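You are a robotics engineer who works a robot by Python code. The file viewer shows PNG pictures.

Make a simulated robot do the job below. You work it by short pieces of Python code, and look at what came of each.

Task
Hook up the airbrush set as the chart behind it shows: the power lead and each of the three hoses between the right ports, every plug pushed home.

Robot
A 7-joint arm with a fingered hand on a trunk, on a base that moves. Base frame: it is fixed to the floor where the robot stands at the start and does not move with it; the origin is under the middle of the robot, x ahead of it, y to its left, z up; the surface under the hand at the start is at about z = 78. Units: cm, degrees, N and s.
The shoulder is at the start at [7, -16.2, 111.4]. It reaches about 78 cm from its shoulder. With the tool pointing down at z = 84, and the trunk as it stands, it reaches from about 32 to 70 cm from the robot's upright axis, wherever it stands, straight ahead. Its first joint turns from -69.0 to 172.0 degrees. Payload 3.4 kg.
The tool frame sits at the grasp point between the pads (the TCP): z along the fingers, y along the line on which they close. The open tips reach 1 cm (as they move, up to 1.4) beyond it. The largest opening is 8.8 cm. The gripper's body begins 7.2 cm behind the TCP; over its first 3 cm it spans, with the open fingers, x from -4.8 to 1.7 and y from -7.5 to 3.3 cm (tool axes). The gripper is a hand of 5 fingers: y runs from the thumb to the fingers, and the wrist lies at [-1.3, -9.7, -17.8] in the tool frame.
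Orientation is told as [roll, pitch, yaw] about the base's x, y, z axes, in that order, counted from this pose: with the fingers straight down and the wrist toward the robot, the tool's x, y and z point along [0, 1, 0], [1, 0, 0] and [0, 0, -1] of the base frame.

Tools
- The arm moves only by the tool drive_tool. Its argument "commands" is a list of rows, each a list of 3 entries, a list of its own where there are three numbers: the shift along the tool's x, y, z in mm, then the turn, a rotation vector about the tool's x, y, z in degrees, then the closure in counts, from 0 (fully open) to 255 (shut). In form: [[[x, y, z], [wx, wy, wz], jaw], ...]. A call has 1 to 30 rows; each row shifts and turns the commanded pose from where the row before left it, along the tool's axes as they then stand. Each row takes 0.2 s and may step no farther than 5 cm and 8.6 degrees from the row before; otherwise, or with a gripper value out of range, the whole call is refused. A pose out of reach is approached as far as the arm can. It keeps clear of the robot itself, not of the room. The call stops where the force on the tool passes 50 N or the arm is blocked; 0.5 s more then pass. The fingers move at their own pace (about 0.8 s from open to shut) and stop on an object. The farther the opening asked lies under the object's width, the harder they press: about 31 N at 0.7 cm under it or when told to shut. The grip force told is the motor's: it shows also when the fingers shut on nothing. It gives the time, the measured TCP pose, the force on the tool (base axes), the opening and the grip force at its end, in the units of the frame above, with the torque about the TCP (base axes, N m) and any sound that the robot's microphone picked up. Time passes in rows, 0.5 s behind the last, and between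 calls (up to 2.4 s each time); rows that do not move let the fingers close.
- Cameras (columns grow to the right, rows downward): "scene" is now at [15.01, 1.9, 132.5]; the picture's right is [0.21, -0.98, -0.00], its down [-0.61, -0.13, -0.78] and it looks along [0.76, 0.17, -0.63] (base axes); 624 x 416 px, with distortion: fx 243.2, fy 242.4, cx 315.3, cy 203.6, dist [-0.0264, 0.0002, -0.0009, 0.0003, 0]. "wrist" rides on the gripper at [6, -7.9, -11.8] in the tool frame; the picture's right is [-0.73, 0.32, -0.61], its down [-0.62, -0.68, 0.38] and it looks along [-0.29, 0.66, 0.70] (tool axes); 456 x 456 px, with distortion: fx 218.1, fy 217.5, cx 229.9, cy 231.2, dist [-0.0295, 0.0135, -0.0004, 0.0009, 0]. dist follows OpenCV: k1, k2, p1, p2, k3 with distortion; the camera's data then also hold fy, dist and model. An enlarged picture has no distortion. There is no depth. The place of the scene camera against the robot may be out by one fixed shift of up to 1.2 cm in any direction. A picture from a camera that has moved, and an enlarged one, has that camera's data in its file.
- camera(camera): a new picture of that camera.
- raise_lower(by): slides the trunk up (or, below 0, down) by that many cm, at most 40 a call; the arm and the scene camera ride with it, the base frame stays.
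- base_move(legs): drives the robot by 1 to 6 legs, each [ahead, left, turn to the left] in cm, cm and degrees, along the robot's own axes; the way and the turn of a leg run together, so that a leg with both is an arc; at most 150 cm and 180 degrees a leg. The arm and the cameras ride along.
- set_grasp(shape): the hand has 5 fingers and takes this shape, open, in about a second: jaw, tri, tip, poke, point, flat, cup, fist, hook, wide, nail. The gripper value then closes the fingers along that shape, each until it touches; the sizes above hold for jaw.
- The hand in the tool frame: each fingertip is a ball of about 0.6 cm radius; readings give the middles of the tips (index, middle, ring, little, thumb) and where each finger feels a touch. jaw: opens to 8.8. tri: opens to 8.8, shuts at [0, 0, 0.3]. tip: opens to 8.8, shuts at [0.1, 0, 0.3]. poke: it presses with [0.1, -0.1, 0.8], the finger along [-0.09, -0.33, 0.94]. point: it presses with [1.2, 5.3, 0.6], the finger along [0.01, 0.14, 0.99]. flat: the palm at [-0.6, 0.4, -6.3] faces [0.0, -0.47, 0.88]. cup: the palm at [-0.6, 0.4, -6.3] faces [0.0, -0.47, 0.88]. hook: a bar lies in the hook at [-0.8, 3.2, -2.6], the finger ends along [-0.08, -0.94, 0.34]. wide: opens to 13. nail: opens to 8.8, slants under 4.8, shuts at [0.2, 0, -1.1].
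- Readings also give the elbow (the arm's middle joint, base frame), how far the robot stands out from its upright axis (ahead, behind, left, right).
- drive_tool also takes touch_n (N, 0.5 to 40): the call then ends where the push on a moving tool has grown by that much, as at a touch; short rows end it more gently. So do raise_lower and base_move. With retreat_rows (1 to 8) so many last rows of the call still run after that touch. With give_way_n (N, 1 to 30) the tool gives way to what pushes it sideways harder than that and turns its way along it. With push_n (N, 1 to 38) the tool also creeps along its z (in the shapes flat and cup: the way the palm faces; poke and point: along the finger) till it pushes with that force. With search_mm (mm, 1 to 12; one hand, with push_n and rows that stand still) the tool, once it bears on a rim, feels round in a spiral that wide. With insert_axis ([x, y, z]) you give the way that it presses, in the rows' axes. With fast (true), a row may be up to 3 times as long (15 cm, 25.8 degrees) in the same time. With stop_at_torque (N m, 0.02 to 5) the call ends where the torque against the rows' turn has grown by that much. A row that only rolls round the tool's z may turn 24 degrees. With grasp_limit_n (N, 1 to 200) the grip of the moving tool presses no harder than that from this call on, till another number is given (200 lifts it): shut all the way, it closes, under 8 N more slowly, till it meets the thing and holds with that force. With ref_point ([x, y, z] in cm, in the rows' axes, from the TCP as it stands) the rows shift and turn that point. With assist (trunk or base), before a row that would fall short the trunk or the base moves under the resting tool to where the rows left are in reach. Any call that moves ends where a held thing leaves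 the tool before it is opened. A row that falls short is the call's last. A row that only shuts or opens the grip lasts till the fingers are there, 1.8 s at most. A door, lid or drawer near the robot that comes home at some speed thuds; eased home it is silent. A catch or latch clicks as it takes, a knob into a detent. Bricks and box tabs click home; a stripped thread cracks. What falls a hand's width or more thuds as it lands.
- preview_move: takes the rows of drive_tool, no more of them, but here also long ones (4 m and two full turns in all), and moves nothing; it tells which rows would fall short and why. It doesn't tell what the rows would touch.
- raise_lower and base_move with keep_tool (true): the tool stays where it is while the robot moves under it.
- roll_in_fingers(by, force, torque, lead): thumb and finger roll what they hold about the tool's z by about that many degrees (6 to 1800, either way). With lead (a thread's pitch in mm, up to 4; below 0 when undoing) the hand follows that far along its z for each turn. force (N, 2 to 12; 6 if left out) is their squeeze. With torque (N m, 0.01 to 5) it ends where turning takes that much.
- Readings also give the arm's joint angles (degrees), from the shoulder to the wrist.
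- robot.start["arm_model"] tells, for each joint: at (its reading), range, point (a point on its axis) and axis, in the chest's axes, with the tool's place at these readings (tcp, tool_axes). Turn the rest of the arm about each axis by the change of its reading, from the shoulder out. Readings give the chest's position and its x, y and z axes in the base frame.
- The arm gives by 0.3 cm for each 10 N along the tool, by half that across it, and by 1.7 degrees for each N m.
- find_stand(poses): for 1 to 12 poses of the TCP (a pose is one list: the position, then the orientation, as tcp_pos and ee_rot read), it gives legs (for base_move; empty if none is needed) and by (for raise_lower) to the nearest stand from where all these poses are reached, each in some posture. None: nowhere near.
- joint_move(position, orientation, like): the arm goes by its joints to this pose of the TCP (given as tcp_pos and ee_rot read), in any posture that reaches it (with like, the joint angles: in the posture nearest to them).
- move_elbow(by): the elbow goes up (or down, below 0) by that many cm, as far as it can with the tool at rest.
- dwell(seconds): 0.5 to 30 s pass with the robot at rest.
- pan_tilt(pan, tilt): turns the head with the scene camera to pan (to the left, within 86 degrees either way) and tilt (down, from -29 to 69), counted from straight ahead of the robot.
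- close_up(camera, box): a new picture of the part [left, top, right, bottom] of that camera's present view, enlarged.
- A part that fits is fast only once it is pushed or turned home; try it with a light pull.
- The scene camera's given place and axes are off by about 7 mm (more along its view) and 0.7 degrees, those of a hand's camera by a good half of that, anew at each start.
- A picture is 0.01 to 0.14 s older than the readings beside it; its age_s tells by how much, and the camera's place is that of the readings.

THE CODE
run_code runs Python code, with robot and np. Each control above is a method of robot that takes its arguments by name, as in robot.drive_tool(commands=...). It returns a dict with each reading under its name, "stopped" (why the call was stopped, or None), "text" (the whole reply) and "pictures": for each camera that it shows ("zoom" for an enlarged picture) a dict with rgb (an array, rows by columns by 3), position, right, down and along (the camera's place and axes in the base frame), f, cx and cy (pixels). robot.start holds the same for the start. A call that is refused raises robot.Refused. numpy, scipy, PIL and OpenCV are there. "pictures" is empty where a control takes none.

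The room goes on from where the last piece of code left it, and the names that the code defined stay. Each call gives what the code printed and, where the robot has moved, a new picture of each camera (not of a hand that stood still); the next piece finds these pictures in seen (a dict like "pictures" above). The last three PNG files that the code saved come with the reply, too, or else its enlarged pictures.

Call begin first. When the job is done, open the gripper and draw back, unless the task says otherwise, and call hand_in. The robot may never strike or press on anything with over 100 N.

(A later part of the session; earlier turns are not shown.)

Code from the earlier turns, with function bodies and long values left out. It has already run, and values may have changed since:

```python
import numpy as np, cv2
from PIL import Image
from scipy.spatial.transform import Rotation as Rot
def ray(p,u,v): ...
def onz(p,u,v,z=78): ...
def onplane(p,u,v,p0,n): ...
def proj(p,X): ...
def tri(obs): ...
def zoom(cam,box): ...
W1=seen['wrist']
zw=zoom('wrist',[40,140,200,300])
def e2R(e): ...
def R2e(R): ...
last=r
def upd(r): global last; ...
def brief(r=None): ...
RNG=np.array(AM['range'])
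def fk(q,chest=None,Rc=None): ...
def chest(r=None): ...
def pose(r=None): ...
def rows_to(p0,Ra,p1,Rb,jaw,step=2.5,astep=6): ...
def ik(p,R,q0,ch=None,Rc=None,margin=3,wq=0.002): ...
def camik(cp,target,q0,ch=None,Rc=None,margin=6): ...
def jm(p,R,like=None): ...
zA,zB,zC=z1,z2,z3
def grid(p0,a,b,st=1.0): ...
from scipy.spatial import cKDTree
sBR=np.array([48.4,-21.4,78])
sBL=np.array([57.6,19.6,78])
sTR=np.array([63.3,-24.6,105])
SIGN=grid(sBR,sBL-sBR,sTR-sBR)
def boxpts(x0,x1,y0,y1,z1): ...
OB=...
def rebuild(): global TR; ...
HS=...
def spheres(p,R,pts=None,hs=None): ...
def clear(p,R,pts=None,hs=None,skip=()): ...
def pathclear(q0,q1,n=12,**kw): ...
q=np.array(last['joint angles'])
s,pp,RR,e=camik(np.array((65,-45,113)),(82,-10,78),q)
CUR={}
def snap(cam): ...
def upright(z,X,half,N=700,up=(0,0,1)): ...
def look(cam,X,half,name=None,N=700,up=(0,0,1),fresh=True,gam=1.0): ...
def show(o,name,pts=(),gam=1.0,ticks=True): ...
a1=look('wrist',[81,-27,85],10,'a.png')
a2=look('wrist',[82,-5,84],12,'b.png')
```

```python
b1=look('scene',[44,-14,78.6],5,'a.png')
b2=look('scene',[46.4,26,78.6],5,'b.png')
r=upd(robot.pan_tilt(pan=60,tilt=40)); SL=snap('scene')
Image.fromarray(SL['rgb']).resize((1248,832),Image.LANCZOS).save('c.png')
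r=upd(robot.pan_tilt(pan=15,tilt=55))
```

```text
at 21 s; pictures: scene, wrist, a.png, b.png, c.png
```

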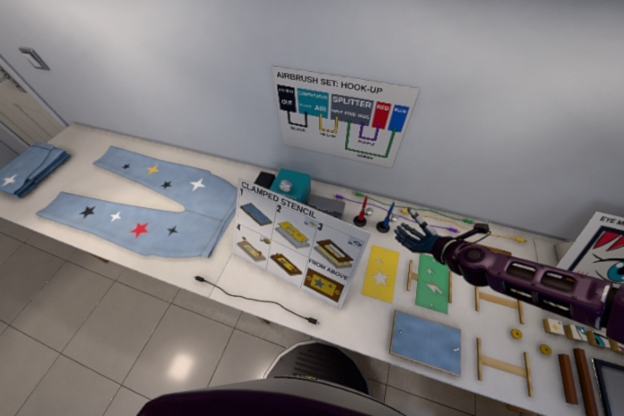

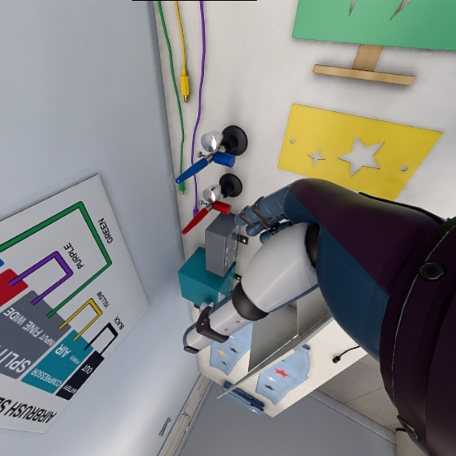

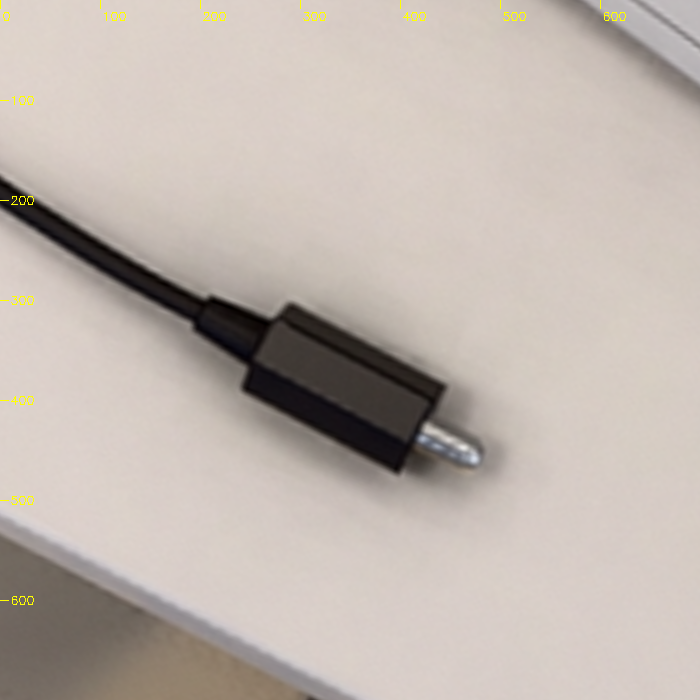

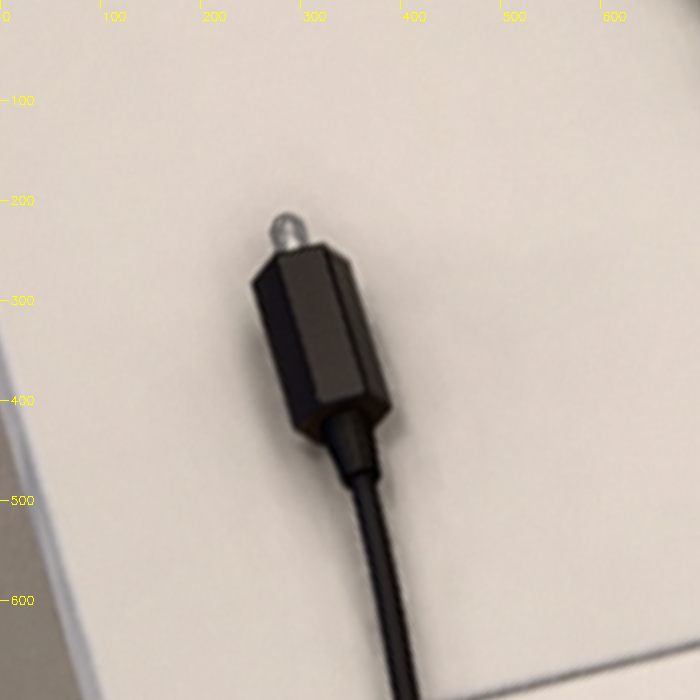

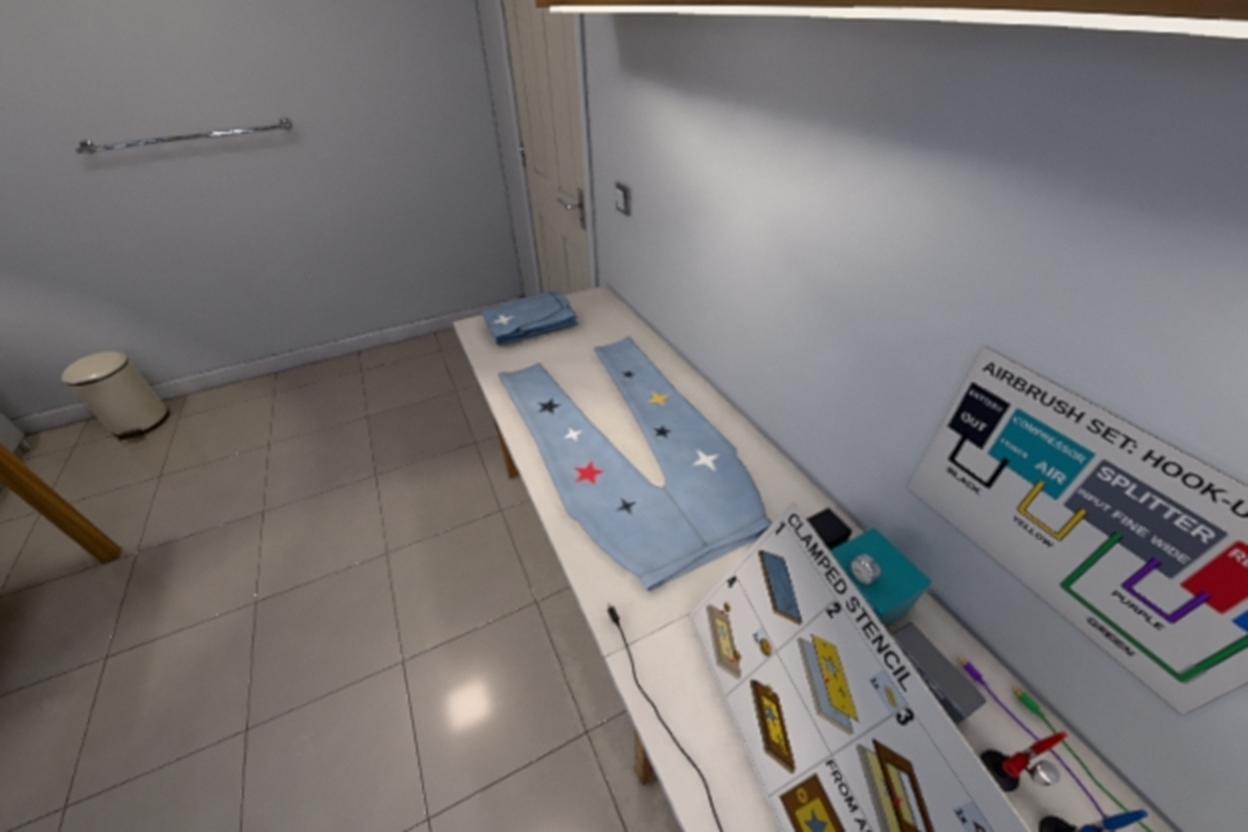

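```python
def bestik(p,R,ch=None,Rc=None,n=8,q0=None,seed=0,margin=4):
    rs=np.random.RandomState(seed);out=[]
    q0=np.array(last['joint angles']) if q0 is None else np.array(q0)
    for i in range(n):
        qi=q0 if i==0 else RNG[:,0]+(RNG[:,1]-RNG[:,0])*(0.15+0.7*rs.rand(7))
        s,e=ik(np.array(p,float),R,qi,ch,Rc,margin=margin)
        if e<0.15: out.append(s)
    out.sort(key=lambda s:np.abs(s-q0).sum())
    return out
def mrg(s): return float(np.minimum(s-RNG[:,0],RNG[:,1]-s).min())
q=np.array(last['joint angles'])
for e in ([0,0,90],[0,0,60],[0,0,-90],[0,-30,-60]):
    o=bestik([58,-25,118],e2R(e))
    print(e,[(s.round(0),round(mrg(s))) for s in o[:2]], pathclear(q,o[0]) if o else None)
```

```text
[0, 0, 90] [(array([ 52.,  42., -53., 117.,  86., -77., -27.]), 4), (array([ 52.,  42., -53., 117.,  86., -77., -27.]), 4)] {'sign': 0.5, 'comp': 28.1, 'bat': 42.9, 'spl': 21.9, 'red': 11.7, 'blue': 8.8, 'eye': 39.0, 'wall': 24.7, 'table': 20.0}
[0, 0, 60] [(array([ 46.,  44., -50., 129.,  63., -77.,  10.]), 4), (array([ 46.,  44., -50., 129.,  63., -77.,  10.]), 4)] {'sign': -0.2, 'comp': 28.2, 'bat': 42.9, 'spl': 22.0, 'red': 11.7, 'blue': 8.8, 'eye': 39.0, 'wall': 24.7, 'table': 20.0}
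[0, 0, -90] [(array([ 125.,   -9., -143.,  107.,  -60.,   69.,   -8.]), 4)] {'sign': 5.6, 'comp': 26.2, 'bat': 41.6, 'spl': 21.5, 'red': 11.3, 'blue': 8.8, 'eye': 39.0, 'wall': 21.4, 'table': 20.0}
[0, -30, -60] [] None
at 21 s; pictures: none, as the robot has not moved
```

```python
o=bestik([60,-36,120],e2R([0,-20,70]));s=o[0];print(s,pathclear(q,s))
jm([60,-36,120],e2R([0,-20,70]),s)
r=upd(robot.pan_tilt(pan=-25,tilt=50))
def grip(j,n=1,**kw):
    r=upd(robot.drive_tool(commands=[[[0,0,0],[0,0,0],int(j)]]*n,**kw));return r
ims=[]
for sh in ['tri','tip','nail']:
    r=upd(robot.set_grasp(shape=sh));print(sh,r['grip_width'],r['fingertips'])
    for j in (140,180,217):
        r=grip(j);print('  ',j,r['grip_width'],r['fingertips'])
    p,R=pose()
    a=look('scene',p+R@np.array([0,0,-4]),9,N=450);b=look('wrist',p+R@np.array([0,0,-1]),6,N=450,up=-R[:,2])
    ims.append(np.vstack([a['rgb'],b['rgb']]))
Image.fromarray(np.hstack(ims)).save('a.png')
```

```text
[ 75.52  75.63 -90.02 116.37 -54.3   34.13 123.74] {'sign': 8.2, 'comp': 32.9, 'bat': 48.3, 'spl': 22.4, 'red': 11.7, 'blue': 8.8, 'eye': 38.9, 'wall': 20.9, 'table': 20.0}
t 25.3 tcp [60.09, -35.97, 119.98] rot [-0.1, -20.1, 69.9] F [-0.7, 0.1, 0.7] T [-0.02, 0.0, 0.0] w 8.78 ff 0.0 stop None
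   q [76.9, 75.4, -91.7, 116.9, -54.8, 33.1, 124.4] elb [35.07, -65.74, 138.77] base [18.0, -20.46, 0.1] chest [18.1, -20.61, 141.45]
tri 8.6 [[0.65, 4.94, 0.17], [-0.67, 5.05, 0.31], [-2.11, -0.56, -4.38], [-3.09, -0.7, -4.72], [0.01, -5.03, 0.16]]
   140 3.89 [[0.76, 2.6, 0.34], [-0.7, 2.65, 0.3], [-2.06, -0.6, -4.57], [-2.99, -0.78, -5.29], [-0.01, -2.55, 0.21]]
   180 2.48 [[0.79, 1.89, 0.32], [-0.67, 1.75, 0.28], [-2.06, -0.6, -4.57], [-3.07, -0.69, -5.11], [0.0, -2.02, 0.27]]
   217 1.14 [[0.66, 1.09, 0.3], [-0.63, 1.12, 0.22], [-2.14, -0.61, -4.74], [-2.94, -0.75, -5.21], [0.13, -0.88, 0.11]]
tip 7.94 [[0.11, 4.91, 0.15], [-0.69, -0.29, -3.79], [-2.06, -0.63, -4.53], [-3.15, -0.7, -5.17], [0.02, -4.84, 0.06]]
   140 3.8 [[0.03, 2.57, 0.29], [-0.73, -0.3, -3.96], [-2.06, -0.63, -4.53], [-3.15, -0.7, -5.17], [0.04, -2.64, 0.21]]
   180 2.38 [[-0.03, 1.85, 0.34], [-0.76, -0.24, -3.98], [-2.12, -0.61, -4.72], [-3.15, -0.7, -5.17], [0.01, -1.74, 0.2]]
   217 1.29 [[0.05, 1.1, 0.31], [-0.76, -0.24, -3.98], [-2.05, -0.65, -4.58], [-3.03, -0.75, -5.1], [0.02, -1.2, 0.24]]
nail 7.88 [[0.01, 4.59, 0.33], [-0.76, -0.24, -3.98], [-2.05, -0.65, -4.58], [-3.03, -0.75, -5.1], [0.04, -4.87, 0.06]]
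   140 4.01 [[0.11, 2.55, -0.99], [-0.73, -0.22, -3.87], [-2.05, -0.65, -4.58], [-3.1, -0.68, -5.23], [0.1, -2.65, -1.18]]
   180 2.54 [[0.03, 1.8, -0.99], [-0.77, -0.29, -4.05], [-2.05, -0.65, -4.58], [-2.95, -0.67, -5.19], [0.08, -1.83, -1.25]]
   217 1.26 [[0.24, 1.24, -1.09], [-0.75, -0.37, -3.96], [-2.05, -0.65, -4.58], [-2.95, -0.67, -5.19], [0.18, -1.36, -1.23]]
at 42 s; pictures: scene, wrist, a.png
```

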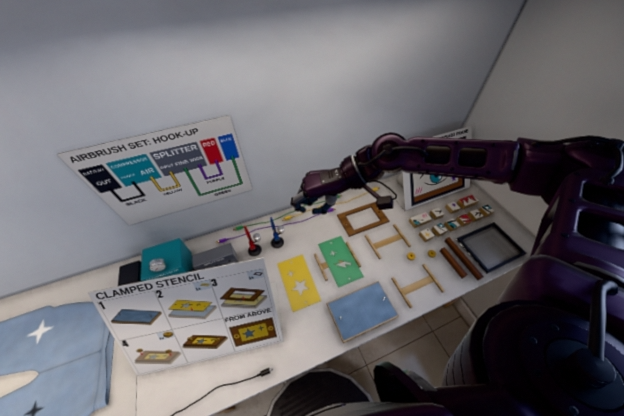

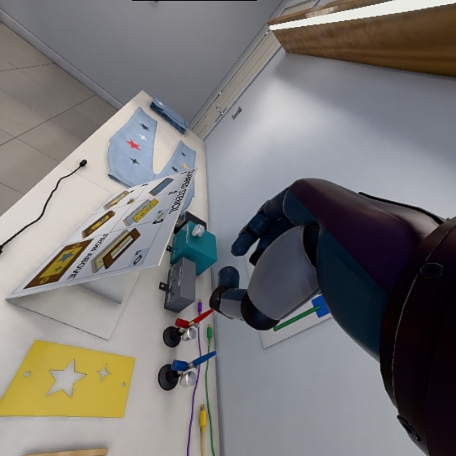

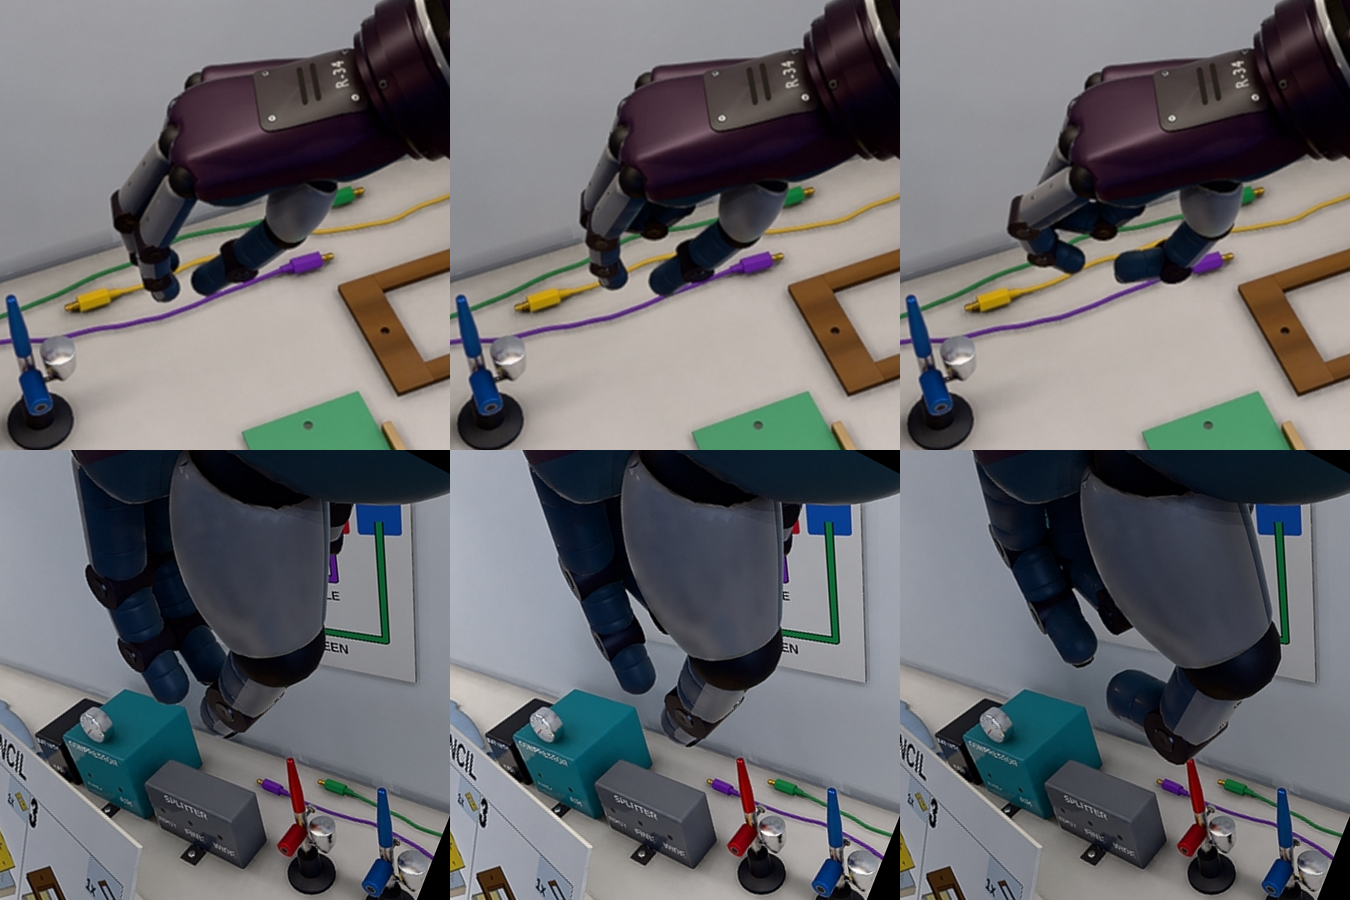

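```python
r=upd(robot.set_grasp(shape='jaw'))
c1=look('wrist',[62,-15,90],22,'a.png',N=900)
c2=look('wrist',[81,3,84],14,'b.png',N=900)
c3=look('wrist',[80,-22,84],12,'c.png',N=900)
```

```text
at 43 s; pictures: scene, wrist, a.png, b.png, c.png
```

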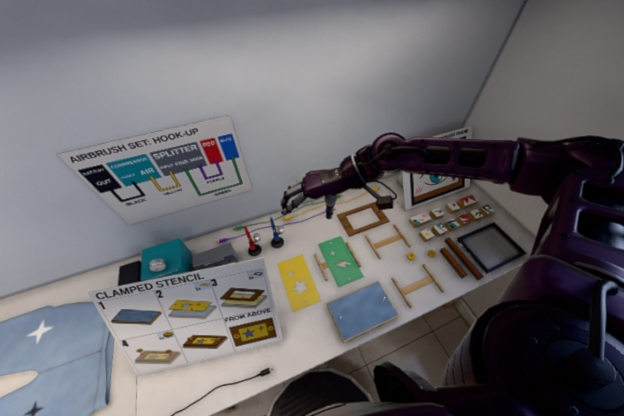

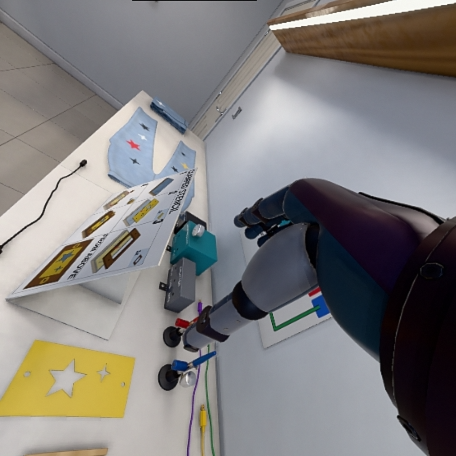

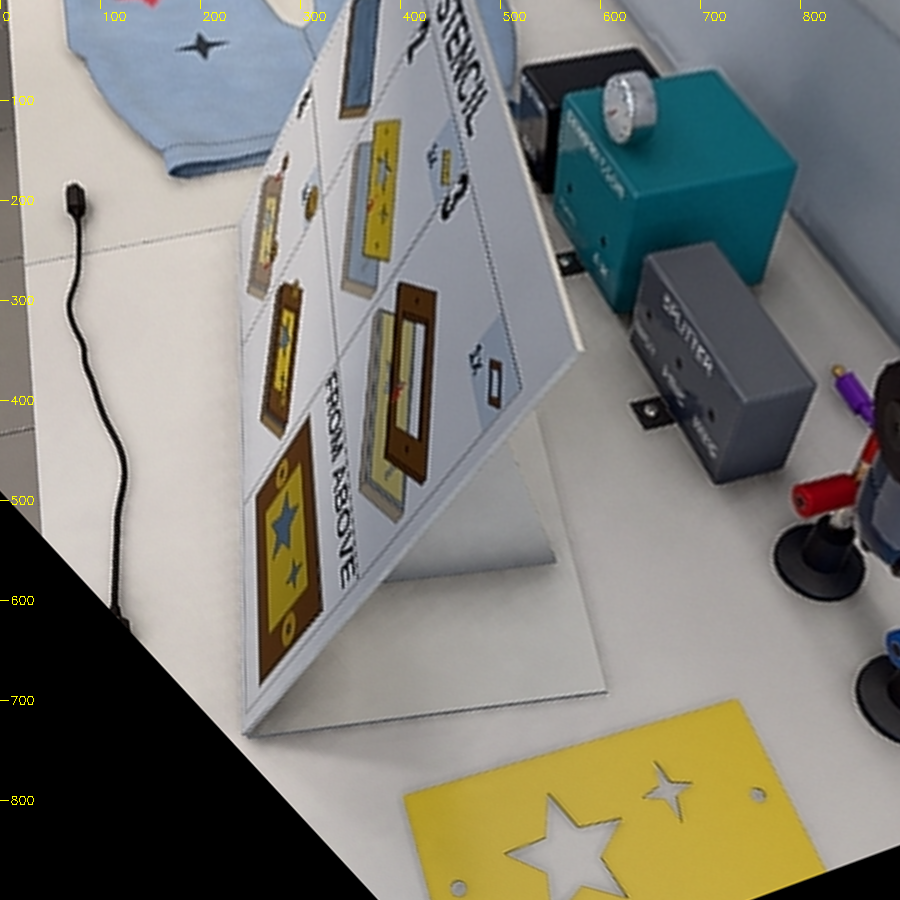

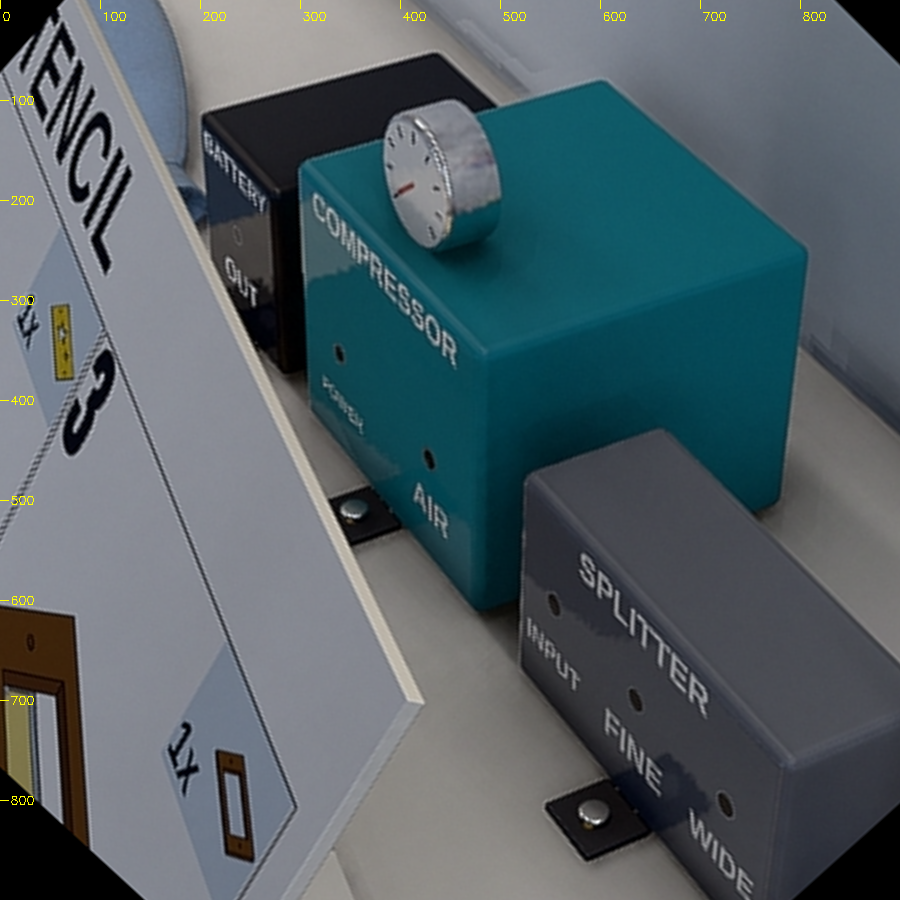

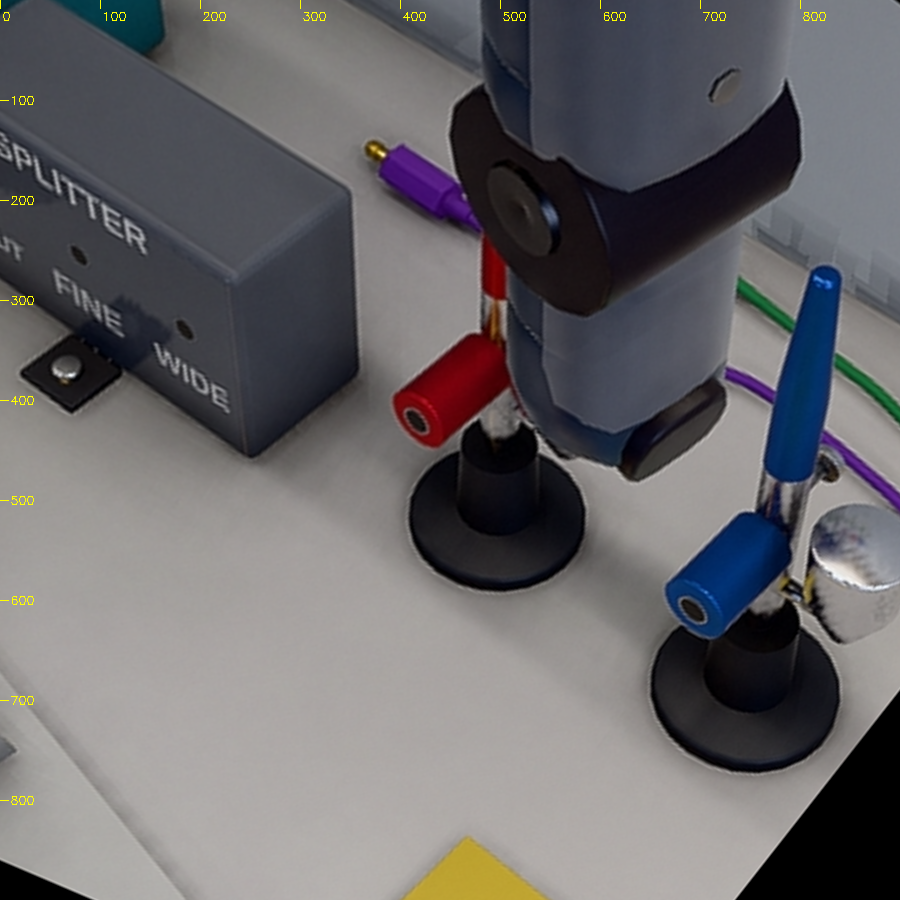

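```python
W4=seen['wrist']
print('FR',onz(c1,243,734,78.1),'BR',onz(c1,607,692,78.1),'FL',onz(c1,238,225,78.1))
print('TR',tri([(c1,578,350),(zA,243,311),(zw,335,423)]), tri([(c1,578,350),(zA,243,311),(zC,450,211)]))
print('TL',tri([(W4,194,169),(zC,13,98),(W1,32,155)]))
for n,a,b in [('POWER',(340,353),(176,209)),('AIR',(430,459),(217,285)),('INPUT',(555,604),(277,394)),('FINE',(635,699),(319,470)),('WIDE',(726,804),(365,557))]:
    zz={'POWER':(113,167),'AIR':(160,201),'INPUT':(214,247),'FINE':(243,270),'WIDE':(273,294)}[n]
    print(n,tri([(c2,*a),(a2,*b),(zw,*zz)]))
print('red',tri([(c3,416,420),(a1,178,291)]),'blue',tri([(c3,692,609),(a1,369,490)]))
```

```text
FR [ 48.59 -19.86  78.1 ] BR [ 67.33 -24.57  78.1 ] FL [58.33 21.45 78.1 ]
TR (array([ 63.07, -24.53, 104.58]), [0.57, 0.5, 0.15]) (array([ 63.14, -24.46, 104.57]), [0.53, 0.54, 0.24])
TL (array([ 72.49,  16.59, 104.08]), [0.19, 0.29, 0.43])
POWER (array([80.72,  9.18, 83.43]), [0.51, 0.87, 0.51])
AIR (array([80.54,  3.16, 83.22]), [0.41, 0.94, 0.74])
INPUT (array([79.85, -4.74, 83.4 ]), [0.45, 0.79, 0.57])
FINE (array([79.65, -8.99, 83.24]), [0.44, 0.76, 0.59])
WIDE (array([ 79.27, -13.56,  83.41]), [0.42, 0.75, 0.6])
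red (array([ 79.07, -21.59,  85.12]), [0.43, 0.43]) blue (array([ 78.29, -30.78,  85.41]), [0.38, 0.38])
at 43 s; pictures: none, as the robot has not moved
```

```python
def unit(v): v=np.array(v,float);return v/np.linalg.norm(v)
def Rz(a): return Rot.from_euler('z',a,degrees=True).as_matrix()
sx=unit([0.223,0.975,0]);su=unit([0.48,-0.11,0.869]);su=unit(su-sx*(su@sx))
Rs=np.array([sx,np.cross(-su,sx),-su]).T;print(R2e(Rs))
sTop=np.array([67.8,-4,104.4]);sG=sTop-su*3.0+sx*0.5
for b in [(18,10,141.4),(20,5,141.4),(20,5,145),(20,0,145)]:
  for tilt in (0,-15):
    Rt=Rs@Rot.from_euler('x',tilt,degrees=True).as_matrix()
    out=[]
    for P in (sG,sG+su*7,sG+[-5,0,10]):
        o=bestik(P,Rt,np.array(b,float),np.eye(3),n=4,q0=[80,50,-90,80,90,-60,50],margin=2)
        out.append(o[0].round(0) if o else None)
    print(b,tilt,R2e(Rt),out)
```

```text
[ -0.    29.54 -12.88]
(18, 10, 141.4) 0 [ -0.    29.54 -12.88] [array([  77.,   35., -109.,   85.,   73.,  -60.,   71.]), array([  79.,   36., -100.,   82.,   77.,  -69.,   63.]), array([ 79.,  46., -95., 109.,  71., -79.,  78.])]
(18, 10, 141.4) -15 [ -0.    14.54 -12.88] [array([ 63.,  41., -92.,  99.,  43., -69.,  82.]), array([ 76.,  41., -97.,  97.,  54., -69.,  79.]), array([  80.,   48., -100.,  121.,   52.,  -79.,   92.])]
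(20, 5, 141.4) 0 [ -0.    29.54 -12.88] [array([  79.,   29., -114.,   90.,   71.,  -60.,   82.]), array([  79.,   32., -100.,   87.,   74.,  -72.,   73.]), array([ 82.,  39., -99., 113.,  71., -79.,  89.])]
(20, 5, 141.4) -15 [ -0.    14.54 -12.88] [array([ 62.,  35., -94., 102.,  40., -75.,  90.]), array([ 75.,  35., -97., 101.,  52., -74.,  87.]), array([  88.,   38., -110.,  124.,   54.,  -79.,  106.])]
(20, 5, 145) 0 [ -0.    29.54 -12.88] [array([  67.,   29., -102.,   84.,   63.,  -64.,   77.]), array([  80.,   29., -109.,   83.,   76.,  -63.,   73.]), array([ 76.,  39., -99., 110.,  66., -77.,  89.])]
(20, 5, 145) -15 [ -0.    14.54 -12.88] [array([ 58.,  33., -93.,  96.,  36., -72.,  89.]), array([ 71.,  34., -98.,  97.,  48., -71.,  87.]), array([  79.,   38., -107.,  121.,   47.,  -79.,  105.])]
(20, 0, 145) 0 [ -0.    29.54 -12.88] [array([  67.,   22., -102.,   81.,   63.,  -66.,   81.]), array([  81.,   21., -110.,   80.,   77.,  -64.,   78.]), array([ 77.,  30., -99., 107.,  66., -79.,  94.])]
(20, 0, 145) -15 [ -0.    14.54 -12.88] [array([ 57.,  25., -93.,  93.,  36., -75.,  91.]), array([ 71.,  26., -99.,  93.,  48., -74.,  91.]), array([  83.,   28., -111.,  117.,   51.,  -79.,  112.])]
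at 43 s; pictures: none, as the robot has not moved
```

```python
def base_to(x,y,h,**kw):
    bx,by,bh=last['robot x, y, heading']
    d=Rz(-bh)@np.array([x-bx,y-by,0])
    legs=[]
    if np.hypot(d[0],d[1])>0.3: legs.append([float(d[0]),float(d[1]),0])
    if abs(h-bh)>0.5: legs.append([0,0,float(h-bh)])
    if legs: upd(robot.base_move(legs=legs,**kw))
    brief()
base_to(17,10,0)
r=upd(robot.pan_tilt(pan=-10,tilt=50))
q=np.array(last['joint angles'])
P=sG+su*12
o=bestik(P,Rs,n=4,q0=[80,50,-90,80,90,-60,50],margin=3);s=o[0];print(s,pathclear(q,s,n=30))
for a in np.linspace(0,1,7):
    pp_,_,pts=fk(q+(s-q)*a,*chest());print(pp_,pts[3],pts[5])
```

```text
t 45.8 tcp [59.01, -5.37, 120.03] rot [-0.2, -20.0, 70.1] F [0.5, -0.5, 0.1] T [-0.02, 0.01, -0.04] w 8.71 ff 0.1 stop None
   q [77.0, 75.3, -91.8, 117.0, -55.1, 33.0, 124.7] elb [34.45, -35.15, 138.89] base [16.9, 10.06, 0.1] chest [16.98, 9.96, 141.52]
[ 78.93  32.82 -89.18  73.12  76.42 -78.    54.83] {'sign': 8.6, 'comp': 16.8, 'bat': 29.8, 'spl': 22.9, 'red': 19.1, 'blue': 25.4, 'eye': 63.8, 'wall': 8.2, 'table': 30.7}
[ 58.88  -5.45 120.09] [ 34.25 -35.44 139.05] [ 54.86 -20.15 133.47]
[ 67.5   -2.63 124.62] [ 37.69 -33.9  138.35] [ 58.43 -18.7  133.04]
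[ 75.92  -3.64 126.54] [ 40.93 -31.94 137.75] [ 61.81 -16.82 132.72]
[ 81.73  -6.5  124.52] [ 43.91 -29.59 137.24] [ 64.92 -14.56 132.51]
[ 83.03  -8.56 119.52] [ 46.6  -26.89 136.82] [ 67.73 -11.94 132.4 ]
[ 79.4   -7.94 114.35] [ 48.94 -23.87 136.51] [ 70.2   -9.01 132.39]
[ 72.24  -4.5  112.23] [ 50.9  -20.58 136.3 ] [ 72.28  -5.81 132.47]
at 47 s; pictures: scene, wrist
```

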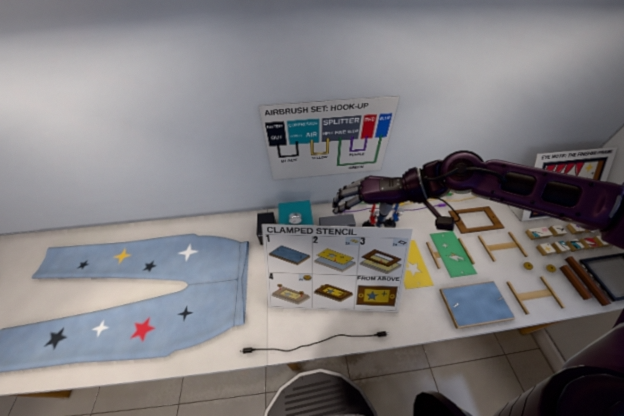

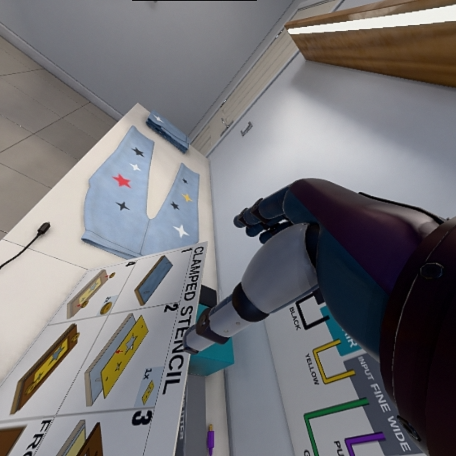

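```python
SREF=seen['scene'];zREF=zoom('scene',[230,190,440,330])
jm(P,Rs,s)
```

```text
t 50.5 tcp [72.23, -4.63, 112.33] rot [0.0, 29.5, -12.7] F [-0.4, -0.9, -1.0] T [0.0, 0.02, 0.0] w 8.71 ff 0.1 stop None
   q [81.7, 33.4, -93.5, 74.3, 79.0, -76.1, 55.7] elb [51.14, -20.91, 137.08] base [16.9, 10.07, 0.1] chest [17.04, 9.94, 141.32]
at 51 s; pictures: scene, wrist, 085_zoom.png
```

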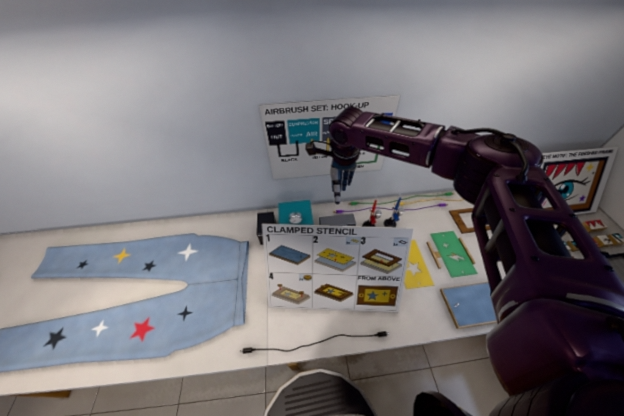

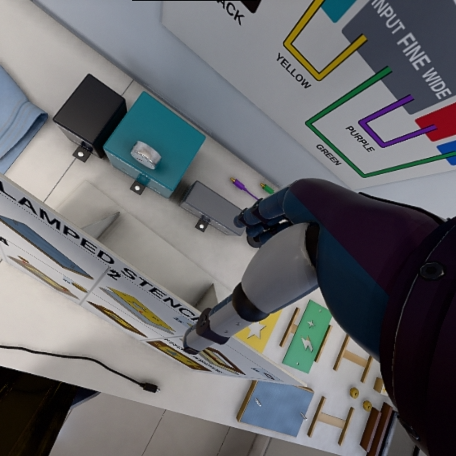

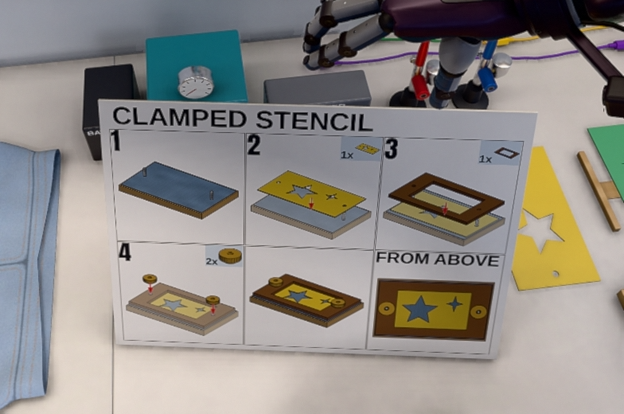

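```python
JAW=0
def move(p=None,R=None,jaw=None,step=2.0,astep=5,q=True,**kw):
    global JAW
    if jaw is not None: JAW=jaw
    p0,Ra=pose()
    p=p0 if p is None else np.array(p,float);R=Ra if R is None else R
    rows=rows_to(p0,Ra,p,R,JAW,step,astep)
    for i in range(0,len(rows),30):
        r=upd(robot.drive_tool(commands=rows[i:i+30],**kw))
        if r['stopped']: break
    p1,R1=pose()
    if q: brief()
    e=np.linalg.norm(p1-p);ea=np.degrees(np.linalg.norm(Rot.from_matrix(R.T@R1).as_rotvec()))
    if q or e>0.3 or ea>1: print('   err',(p1-p),round(ea,1),r['stopped'])
    return r
W5=seen['wrist']
o=dict(W5);show(o,'a.png',[sTop+sx*t for t in range(-20,21,4)])
move(sG+su*5,Rs,jaw=60,touch_n=3)
o=snap('wrist');show(o,'b.png',[sTop+sx*t for t in range(-20,21,2)])
```

```text
t 53.9 tcp [69.07, -3.79, 106.04] rot [0.0, 29.5, -13.0] F [-0.4, 0.9, 1.0] T [0.01, 0.0, -0.01] w 6.72 ff 0.0 stop None
   q [80.4, 34.2, -104.7, 80.4, 77.8, -65.5, 64.2] elb [50.52, -20.72, 136.36] base [16.9, 10.06, 0.1] chest [17.03, 9.93, 141.35]
    joints allow a turn about the tool's z of : [60.0, -80.0]
   err [ 0.2  -0.06 -0.1 ] 0.1 None
at 54 s; pictures: scene, wrist, a.png, b.png
```

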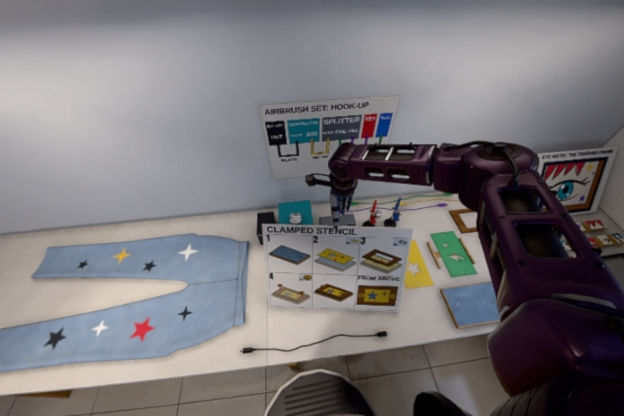

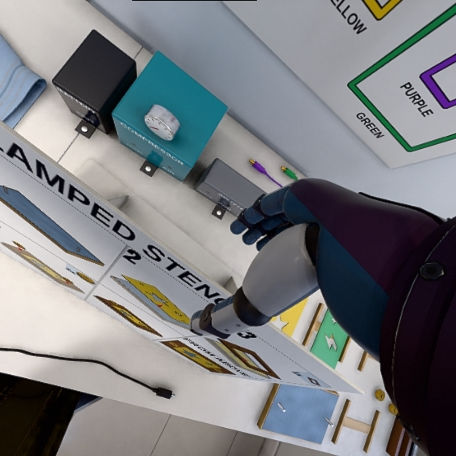

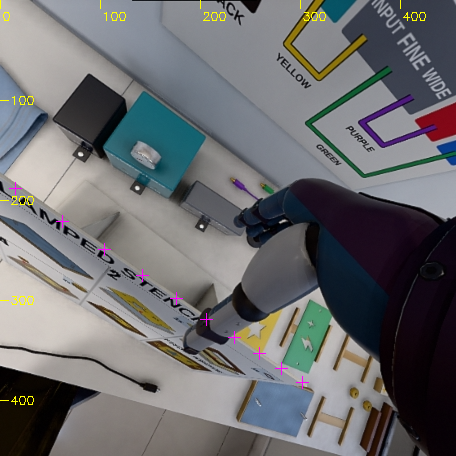

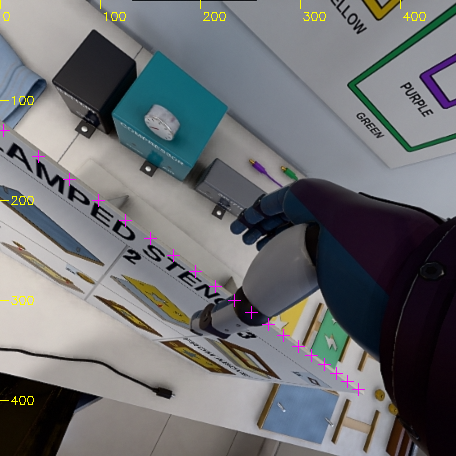

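```python
sG=sTop-su*3.2+sx*0.5+Rs[:,1]*(-0.2)
move(sG,Rs,jaw=60,touch_n=3)
r=grip(190);brief()
r=grip(255,grasp_limit_n=25);JAW=255
r=upd(robot.dwell(seconds=0.5));print(r['text'])
SG_POSE=pose()
```

```text
t 56.4 tcp [66.05, -3.12, 101.66] rot [0.0, 29.5, -13.1] F [-0.1, -0.1, -0.1] T [0.03, -0.03, -0.04] w 6.72 ff 0.1 stop None
   q [75.3, 34.8, -106.3, 84.2, 71.5, -61.9, 70.5] elb [49.87, -21.23, 133.86] base [16.9, 10.06, 0.1] chest [17.0, 9.79, 141.34]
    joints allow a turn about the tool's z of : [60.0, -90.0]
   err [-0.15  0.   -0.05] 0.2 None
t 57.8 tcp [66.07, -3.14, 101.68] rot [0.0, 29.5, -13.1] F [0.7, 0.4, -0.8] T [0.02, 0.0, 0.01] w 2.18 ff 0.1 stop None
   q [75.3, 34.8, -106.3, 84.2, 71.5, -61.9, 70.4] elb [49.87, -21.23, 133.86] base [16.9, 10.06, 0.1] chest [17.0, 9.79, 141.34]
    mean force : [0.13, 0.05, -0.24]
    joints allow a turn about the tool's z of : [60.0, -90.0]
clock: 59.8
tcp_pos: [66.07, -3.17, 101.68]
ee_rot: [0.2, 29.6, -12.7]
contact_force: [0.0, -0.6, 0.2]
mean force: [-0.39, -0.26, 0.1]
wrist_torque: [0.1, -0.06, 0.03]
grip_width: 0.02
finger_force: 24.7
shape: jaw
fingertips: [[0.48, 0.41, 0.45], [-1.08, 0.35, 0.36], [-2.37, 0.22, -0.14], [-3.54, 0.03, -1.02], [0.18, -0.61, 0.19]]
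touch: [[0.59, 0.09, 0.41], [-1.05, -0.12, 0.29], [-2.14, -0.11, -0.15], [-3.64, -0.26, -0.94], [0.07, -0.25, 0.22]]
joint angles: [75.2, 34.9, -106.2, 84.1, 71.7, -61.6, 70.0]
elbow: [49.51, -21.2, 133.63]
trunk travel left (down, up): [-90.1, 3.9]
robot x, y, heading: [16.9, 10.06, 0.1]
stands out: [55.6, 26.1, 26.1, 39.1]
chest position: [17.03, 9.76, 141.34]
chest axes: [[1.0, 0.003, -0.0012], [-0.003, 1.0, 0.0017], [0.0012, -0.0017, 1.0]]
head pan, tilt: [-10.0, 50.0]
at 60 s; pictures: scene, wrist
```

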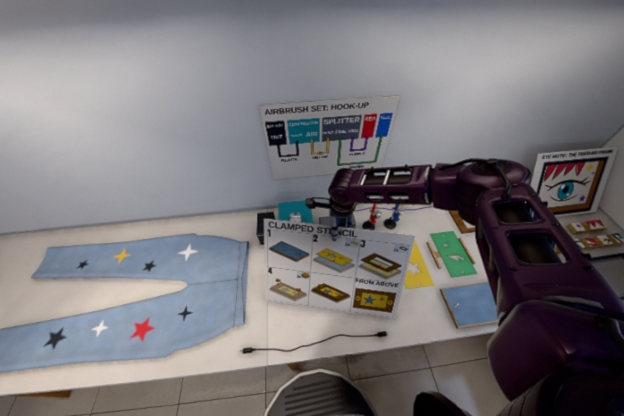

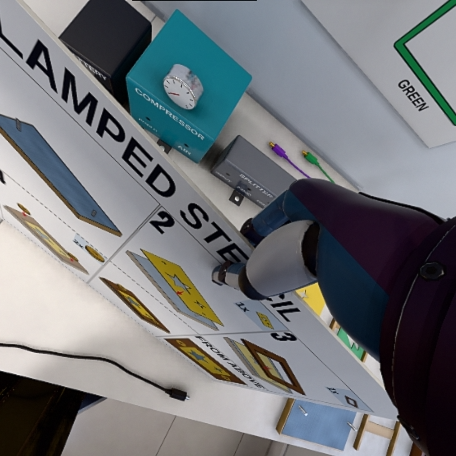

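```python
p,R=pose()
move(p+[-2.5,0.5,2.5],Rz(5)@R,step=0.5,astep=1,touch_n=10)
r=upd(robot.dwell(seconds=1));print(r['mean force'],r['wrist_torque'],r['grip_width'],r.get('touch'))
```

```text
t 62.0 tcp [63.53, -2.4, 104.19] rot [0.0, 29.6, -8.2] F [0.5, -0.5, -2.1] T [0.02, -0.06, -0.01] w 0.02 ff 24.6 stop None
   q [77.9, 38.2, -106.2, 94.3, 70.1, -64.8, 71.3] elb [49.29, -23.03, 135.14] base [16.9, 10.06, 0.1] chest [17.03, 9.78, 141.33]
    touch : [[0.59, 0.11, 0.39], [-1.13, -0.17, 0.37], [-2.17, -0.28, -0.12], [-3.5, -0.6, -1.01], [0.02, -0.28, 0.19]]
    joints allow a turn about the tool's z of : [70.0, -100.0]
   err [-0.04  0.27  0.01] 0.4 None
[0.05, 0.12, -2.83] [0.03, -0.07, 0.02] 0.02 [[0.62, 0.13, 0.36], [-1.1, -0.11, 0.27], [-2.16, -0.32, 0.03], [-3.47, -0.53, -1.02], [-0.02, -0.29, 0.16]]
at 63 s; pictures: scene, wrist
```

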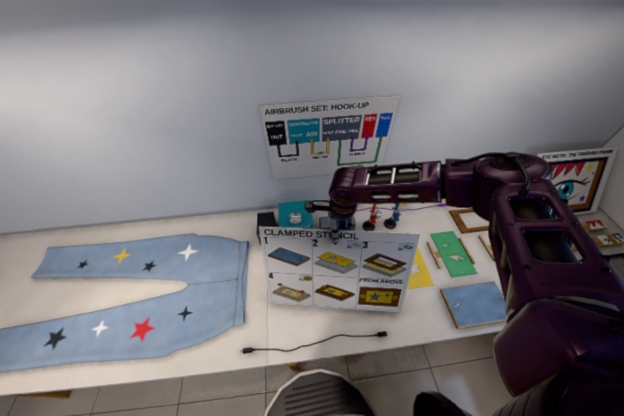

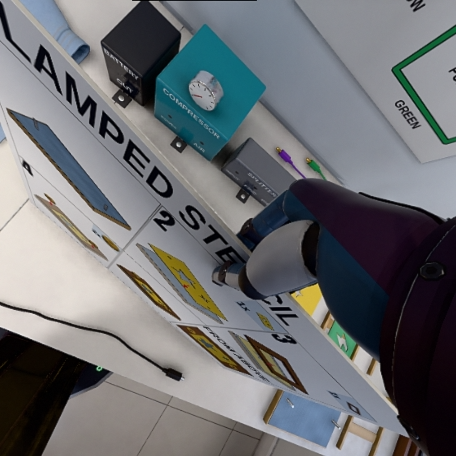

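```python
p,R=pose()
move(p+[-3,0.5,6],Rz(5)@R,step=0.7,astep=1,touch_n=6)
def ortho(p,x0,x1,y0,y1,z=78,s=6):
    xs=np.arange(x1,x0,-1/s);ys=np.arange(y1,y0,-1/s)
    X,Y=np.meshgrid(xs,ys,indexing='ij');Pw=np.stack([X,Y,np.full_like(X,z)],-1).reshape(-1,3)-np.array(p['position'])
    c=np.stack([Pw@np.array(p['right']),Pw@np.array(p['down']),Pw@np.array(p['along'])],-1)
    x=c[:,0]/c[:,2];y=c[:,1]/c[:,2]
    if p.get('dist') is not None:
        k1,k2,p1,p2,k3=p['dist'];r2=x*x+y*y;d=1+k1*r2+k2*r2**2
        x,y=x*d+2*p1*x*y+p2*(r2+2*x*x),y*d+p1*(r2+2*y*y)+2*p2*x*y
    u=(p['cx']+p['f']*x).reshape(X.shape).astype(np.float32);v=(p['cy']+p.get('fy',p['f'])*y).reshape(X.shape).astype(np.float32)
    im=cv2.remap(np.ascontiguousarray(p['rgb']),u,v,cv2.INTER_CUBIC)
    st=10 if s<15 else (5 if s<30 else 1)
    for xx in np.arange(np.ceil(x0/st)*st,x1,st):
        r_=int((x1-xx)*s);cv2.line(im,(0,r_),(10,r_),(255,0,0),1);cv2.putText(im,'%g'%xx,(12,r_+4),0,0.4,(255,0,0),1)
        for yy in np.arange(np.ceil(y0/st)*st,y1,st): cv2.circle(im,(int((y1-yy)*s),r_),1,(255,0,0),-1)
    for yy in np.arange(np.ceil(y0/st)*st,y1,st):
        c_=int((y1-yy)*s);cv2.line(im,(c_,0),(c_,10),(255,0,0),1);cv2.putText(im,'%g'%yy,(c_-8,22),0,0.4,(255,0,0),1)
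    return im
Image.fromarray(ortho(SL,30,110,-10,180)).save('a.png')
```

```text
t 66.1 tcp [60.52, -1.91, 110.13] rot [-0.1, 29.7, -3.3] F [-0.2, -0.3, -1.8] T [0.01, -0.05, -0.02] w 0.02 ff 25.2 stop None
   q [85.8, 42.3, -106.9, 107.8, 73.1, -70.1, 73.3] elb [48.48, -24.91, 138.72] base [16.9, 10.07, 0.1] chest [17.07, 9.89, 141.55]
    touch : [[0.56, 0.15, 0.41], [-1.17, -0.16, 0.26], [-2.32, -0.34, 0.03], [-3.5, -0.54, -1.01], [-0.08, -0.34, 0.16]]
    joints allow a turn about the tool's z of : [70.0, -100.0]
   err [ 0.    0.   -0.04] 0.1 None
at 66 s; pictures: scene, wrist, a.png
```

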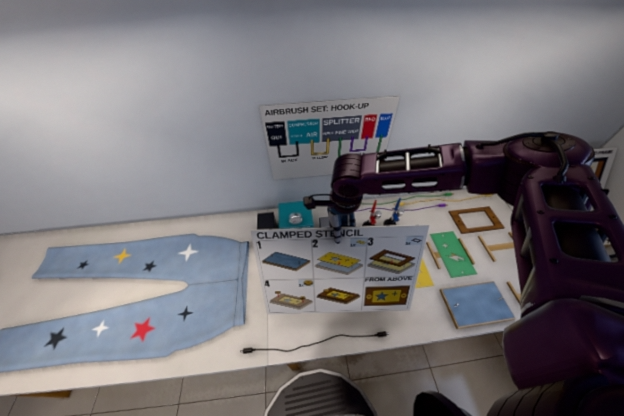

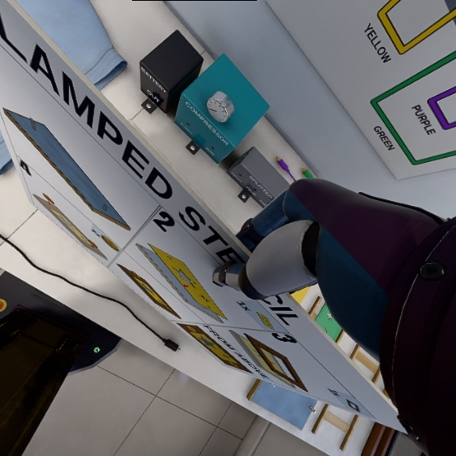

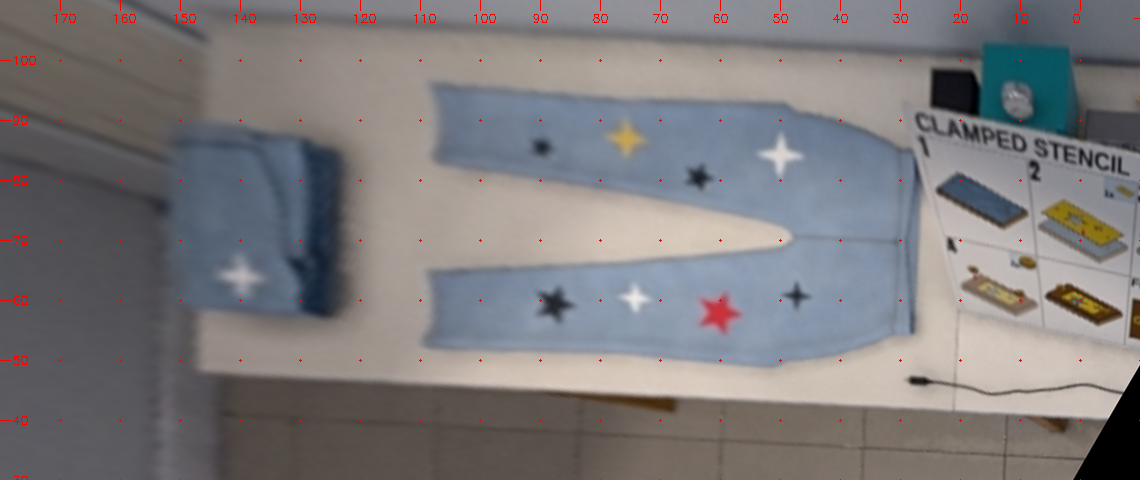

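```python
r=upd(robot.base_move(legs=[[0,30,0],[2,46,0]]));brief()
r=upd(robot.pan_tilt(pan=-10,tilt=55))
```

```text
t 71.2 tcp [62.27, 73.71, 110.11] rot [-0.3, 29.6, -2.9] F [-0.3, 0.5, -3.0] T [0.03, -0.12, -0.02] w 0.02 ff 24.4 stop None
   q [85.8, 42.2, -106.9, 107.6, 73.2, -70.2, 72.8] elb [50.06, 50.97, 138.62] base [18.6, 85.67, 0.6] chest [18.8, 85.5, 141.43]
    touch : [[0.48, 0.1, 0.38], [-1.0, 0.0, 0.34], [-2.33, -0.21, 0.06], [-3.4, -0.58, -0.95], [-0.11, -0.32, 0.25]]
at 72 s; pictures: scene, wrist
```

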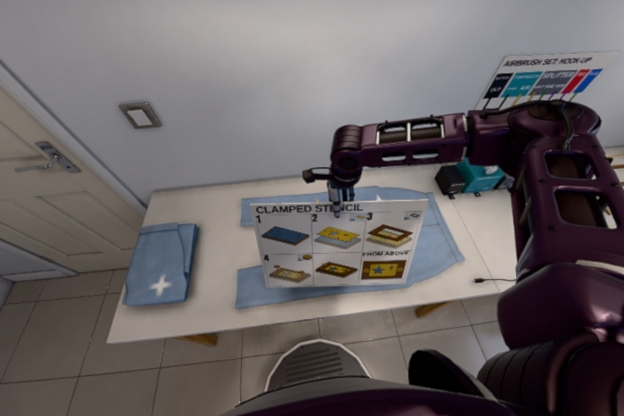

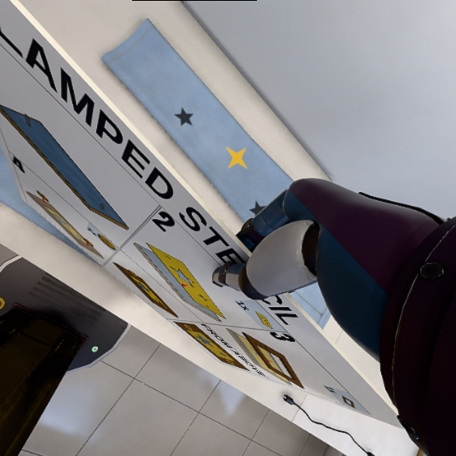

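```python
zz=zoom('scene',[230,170,450,317]);show(zz,'a.png')
```

```text
at 72 s; pictures: a.png
```

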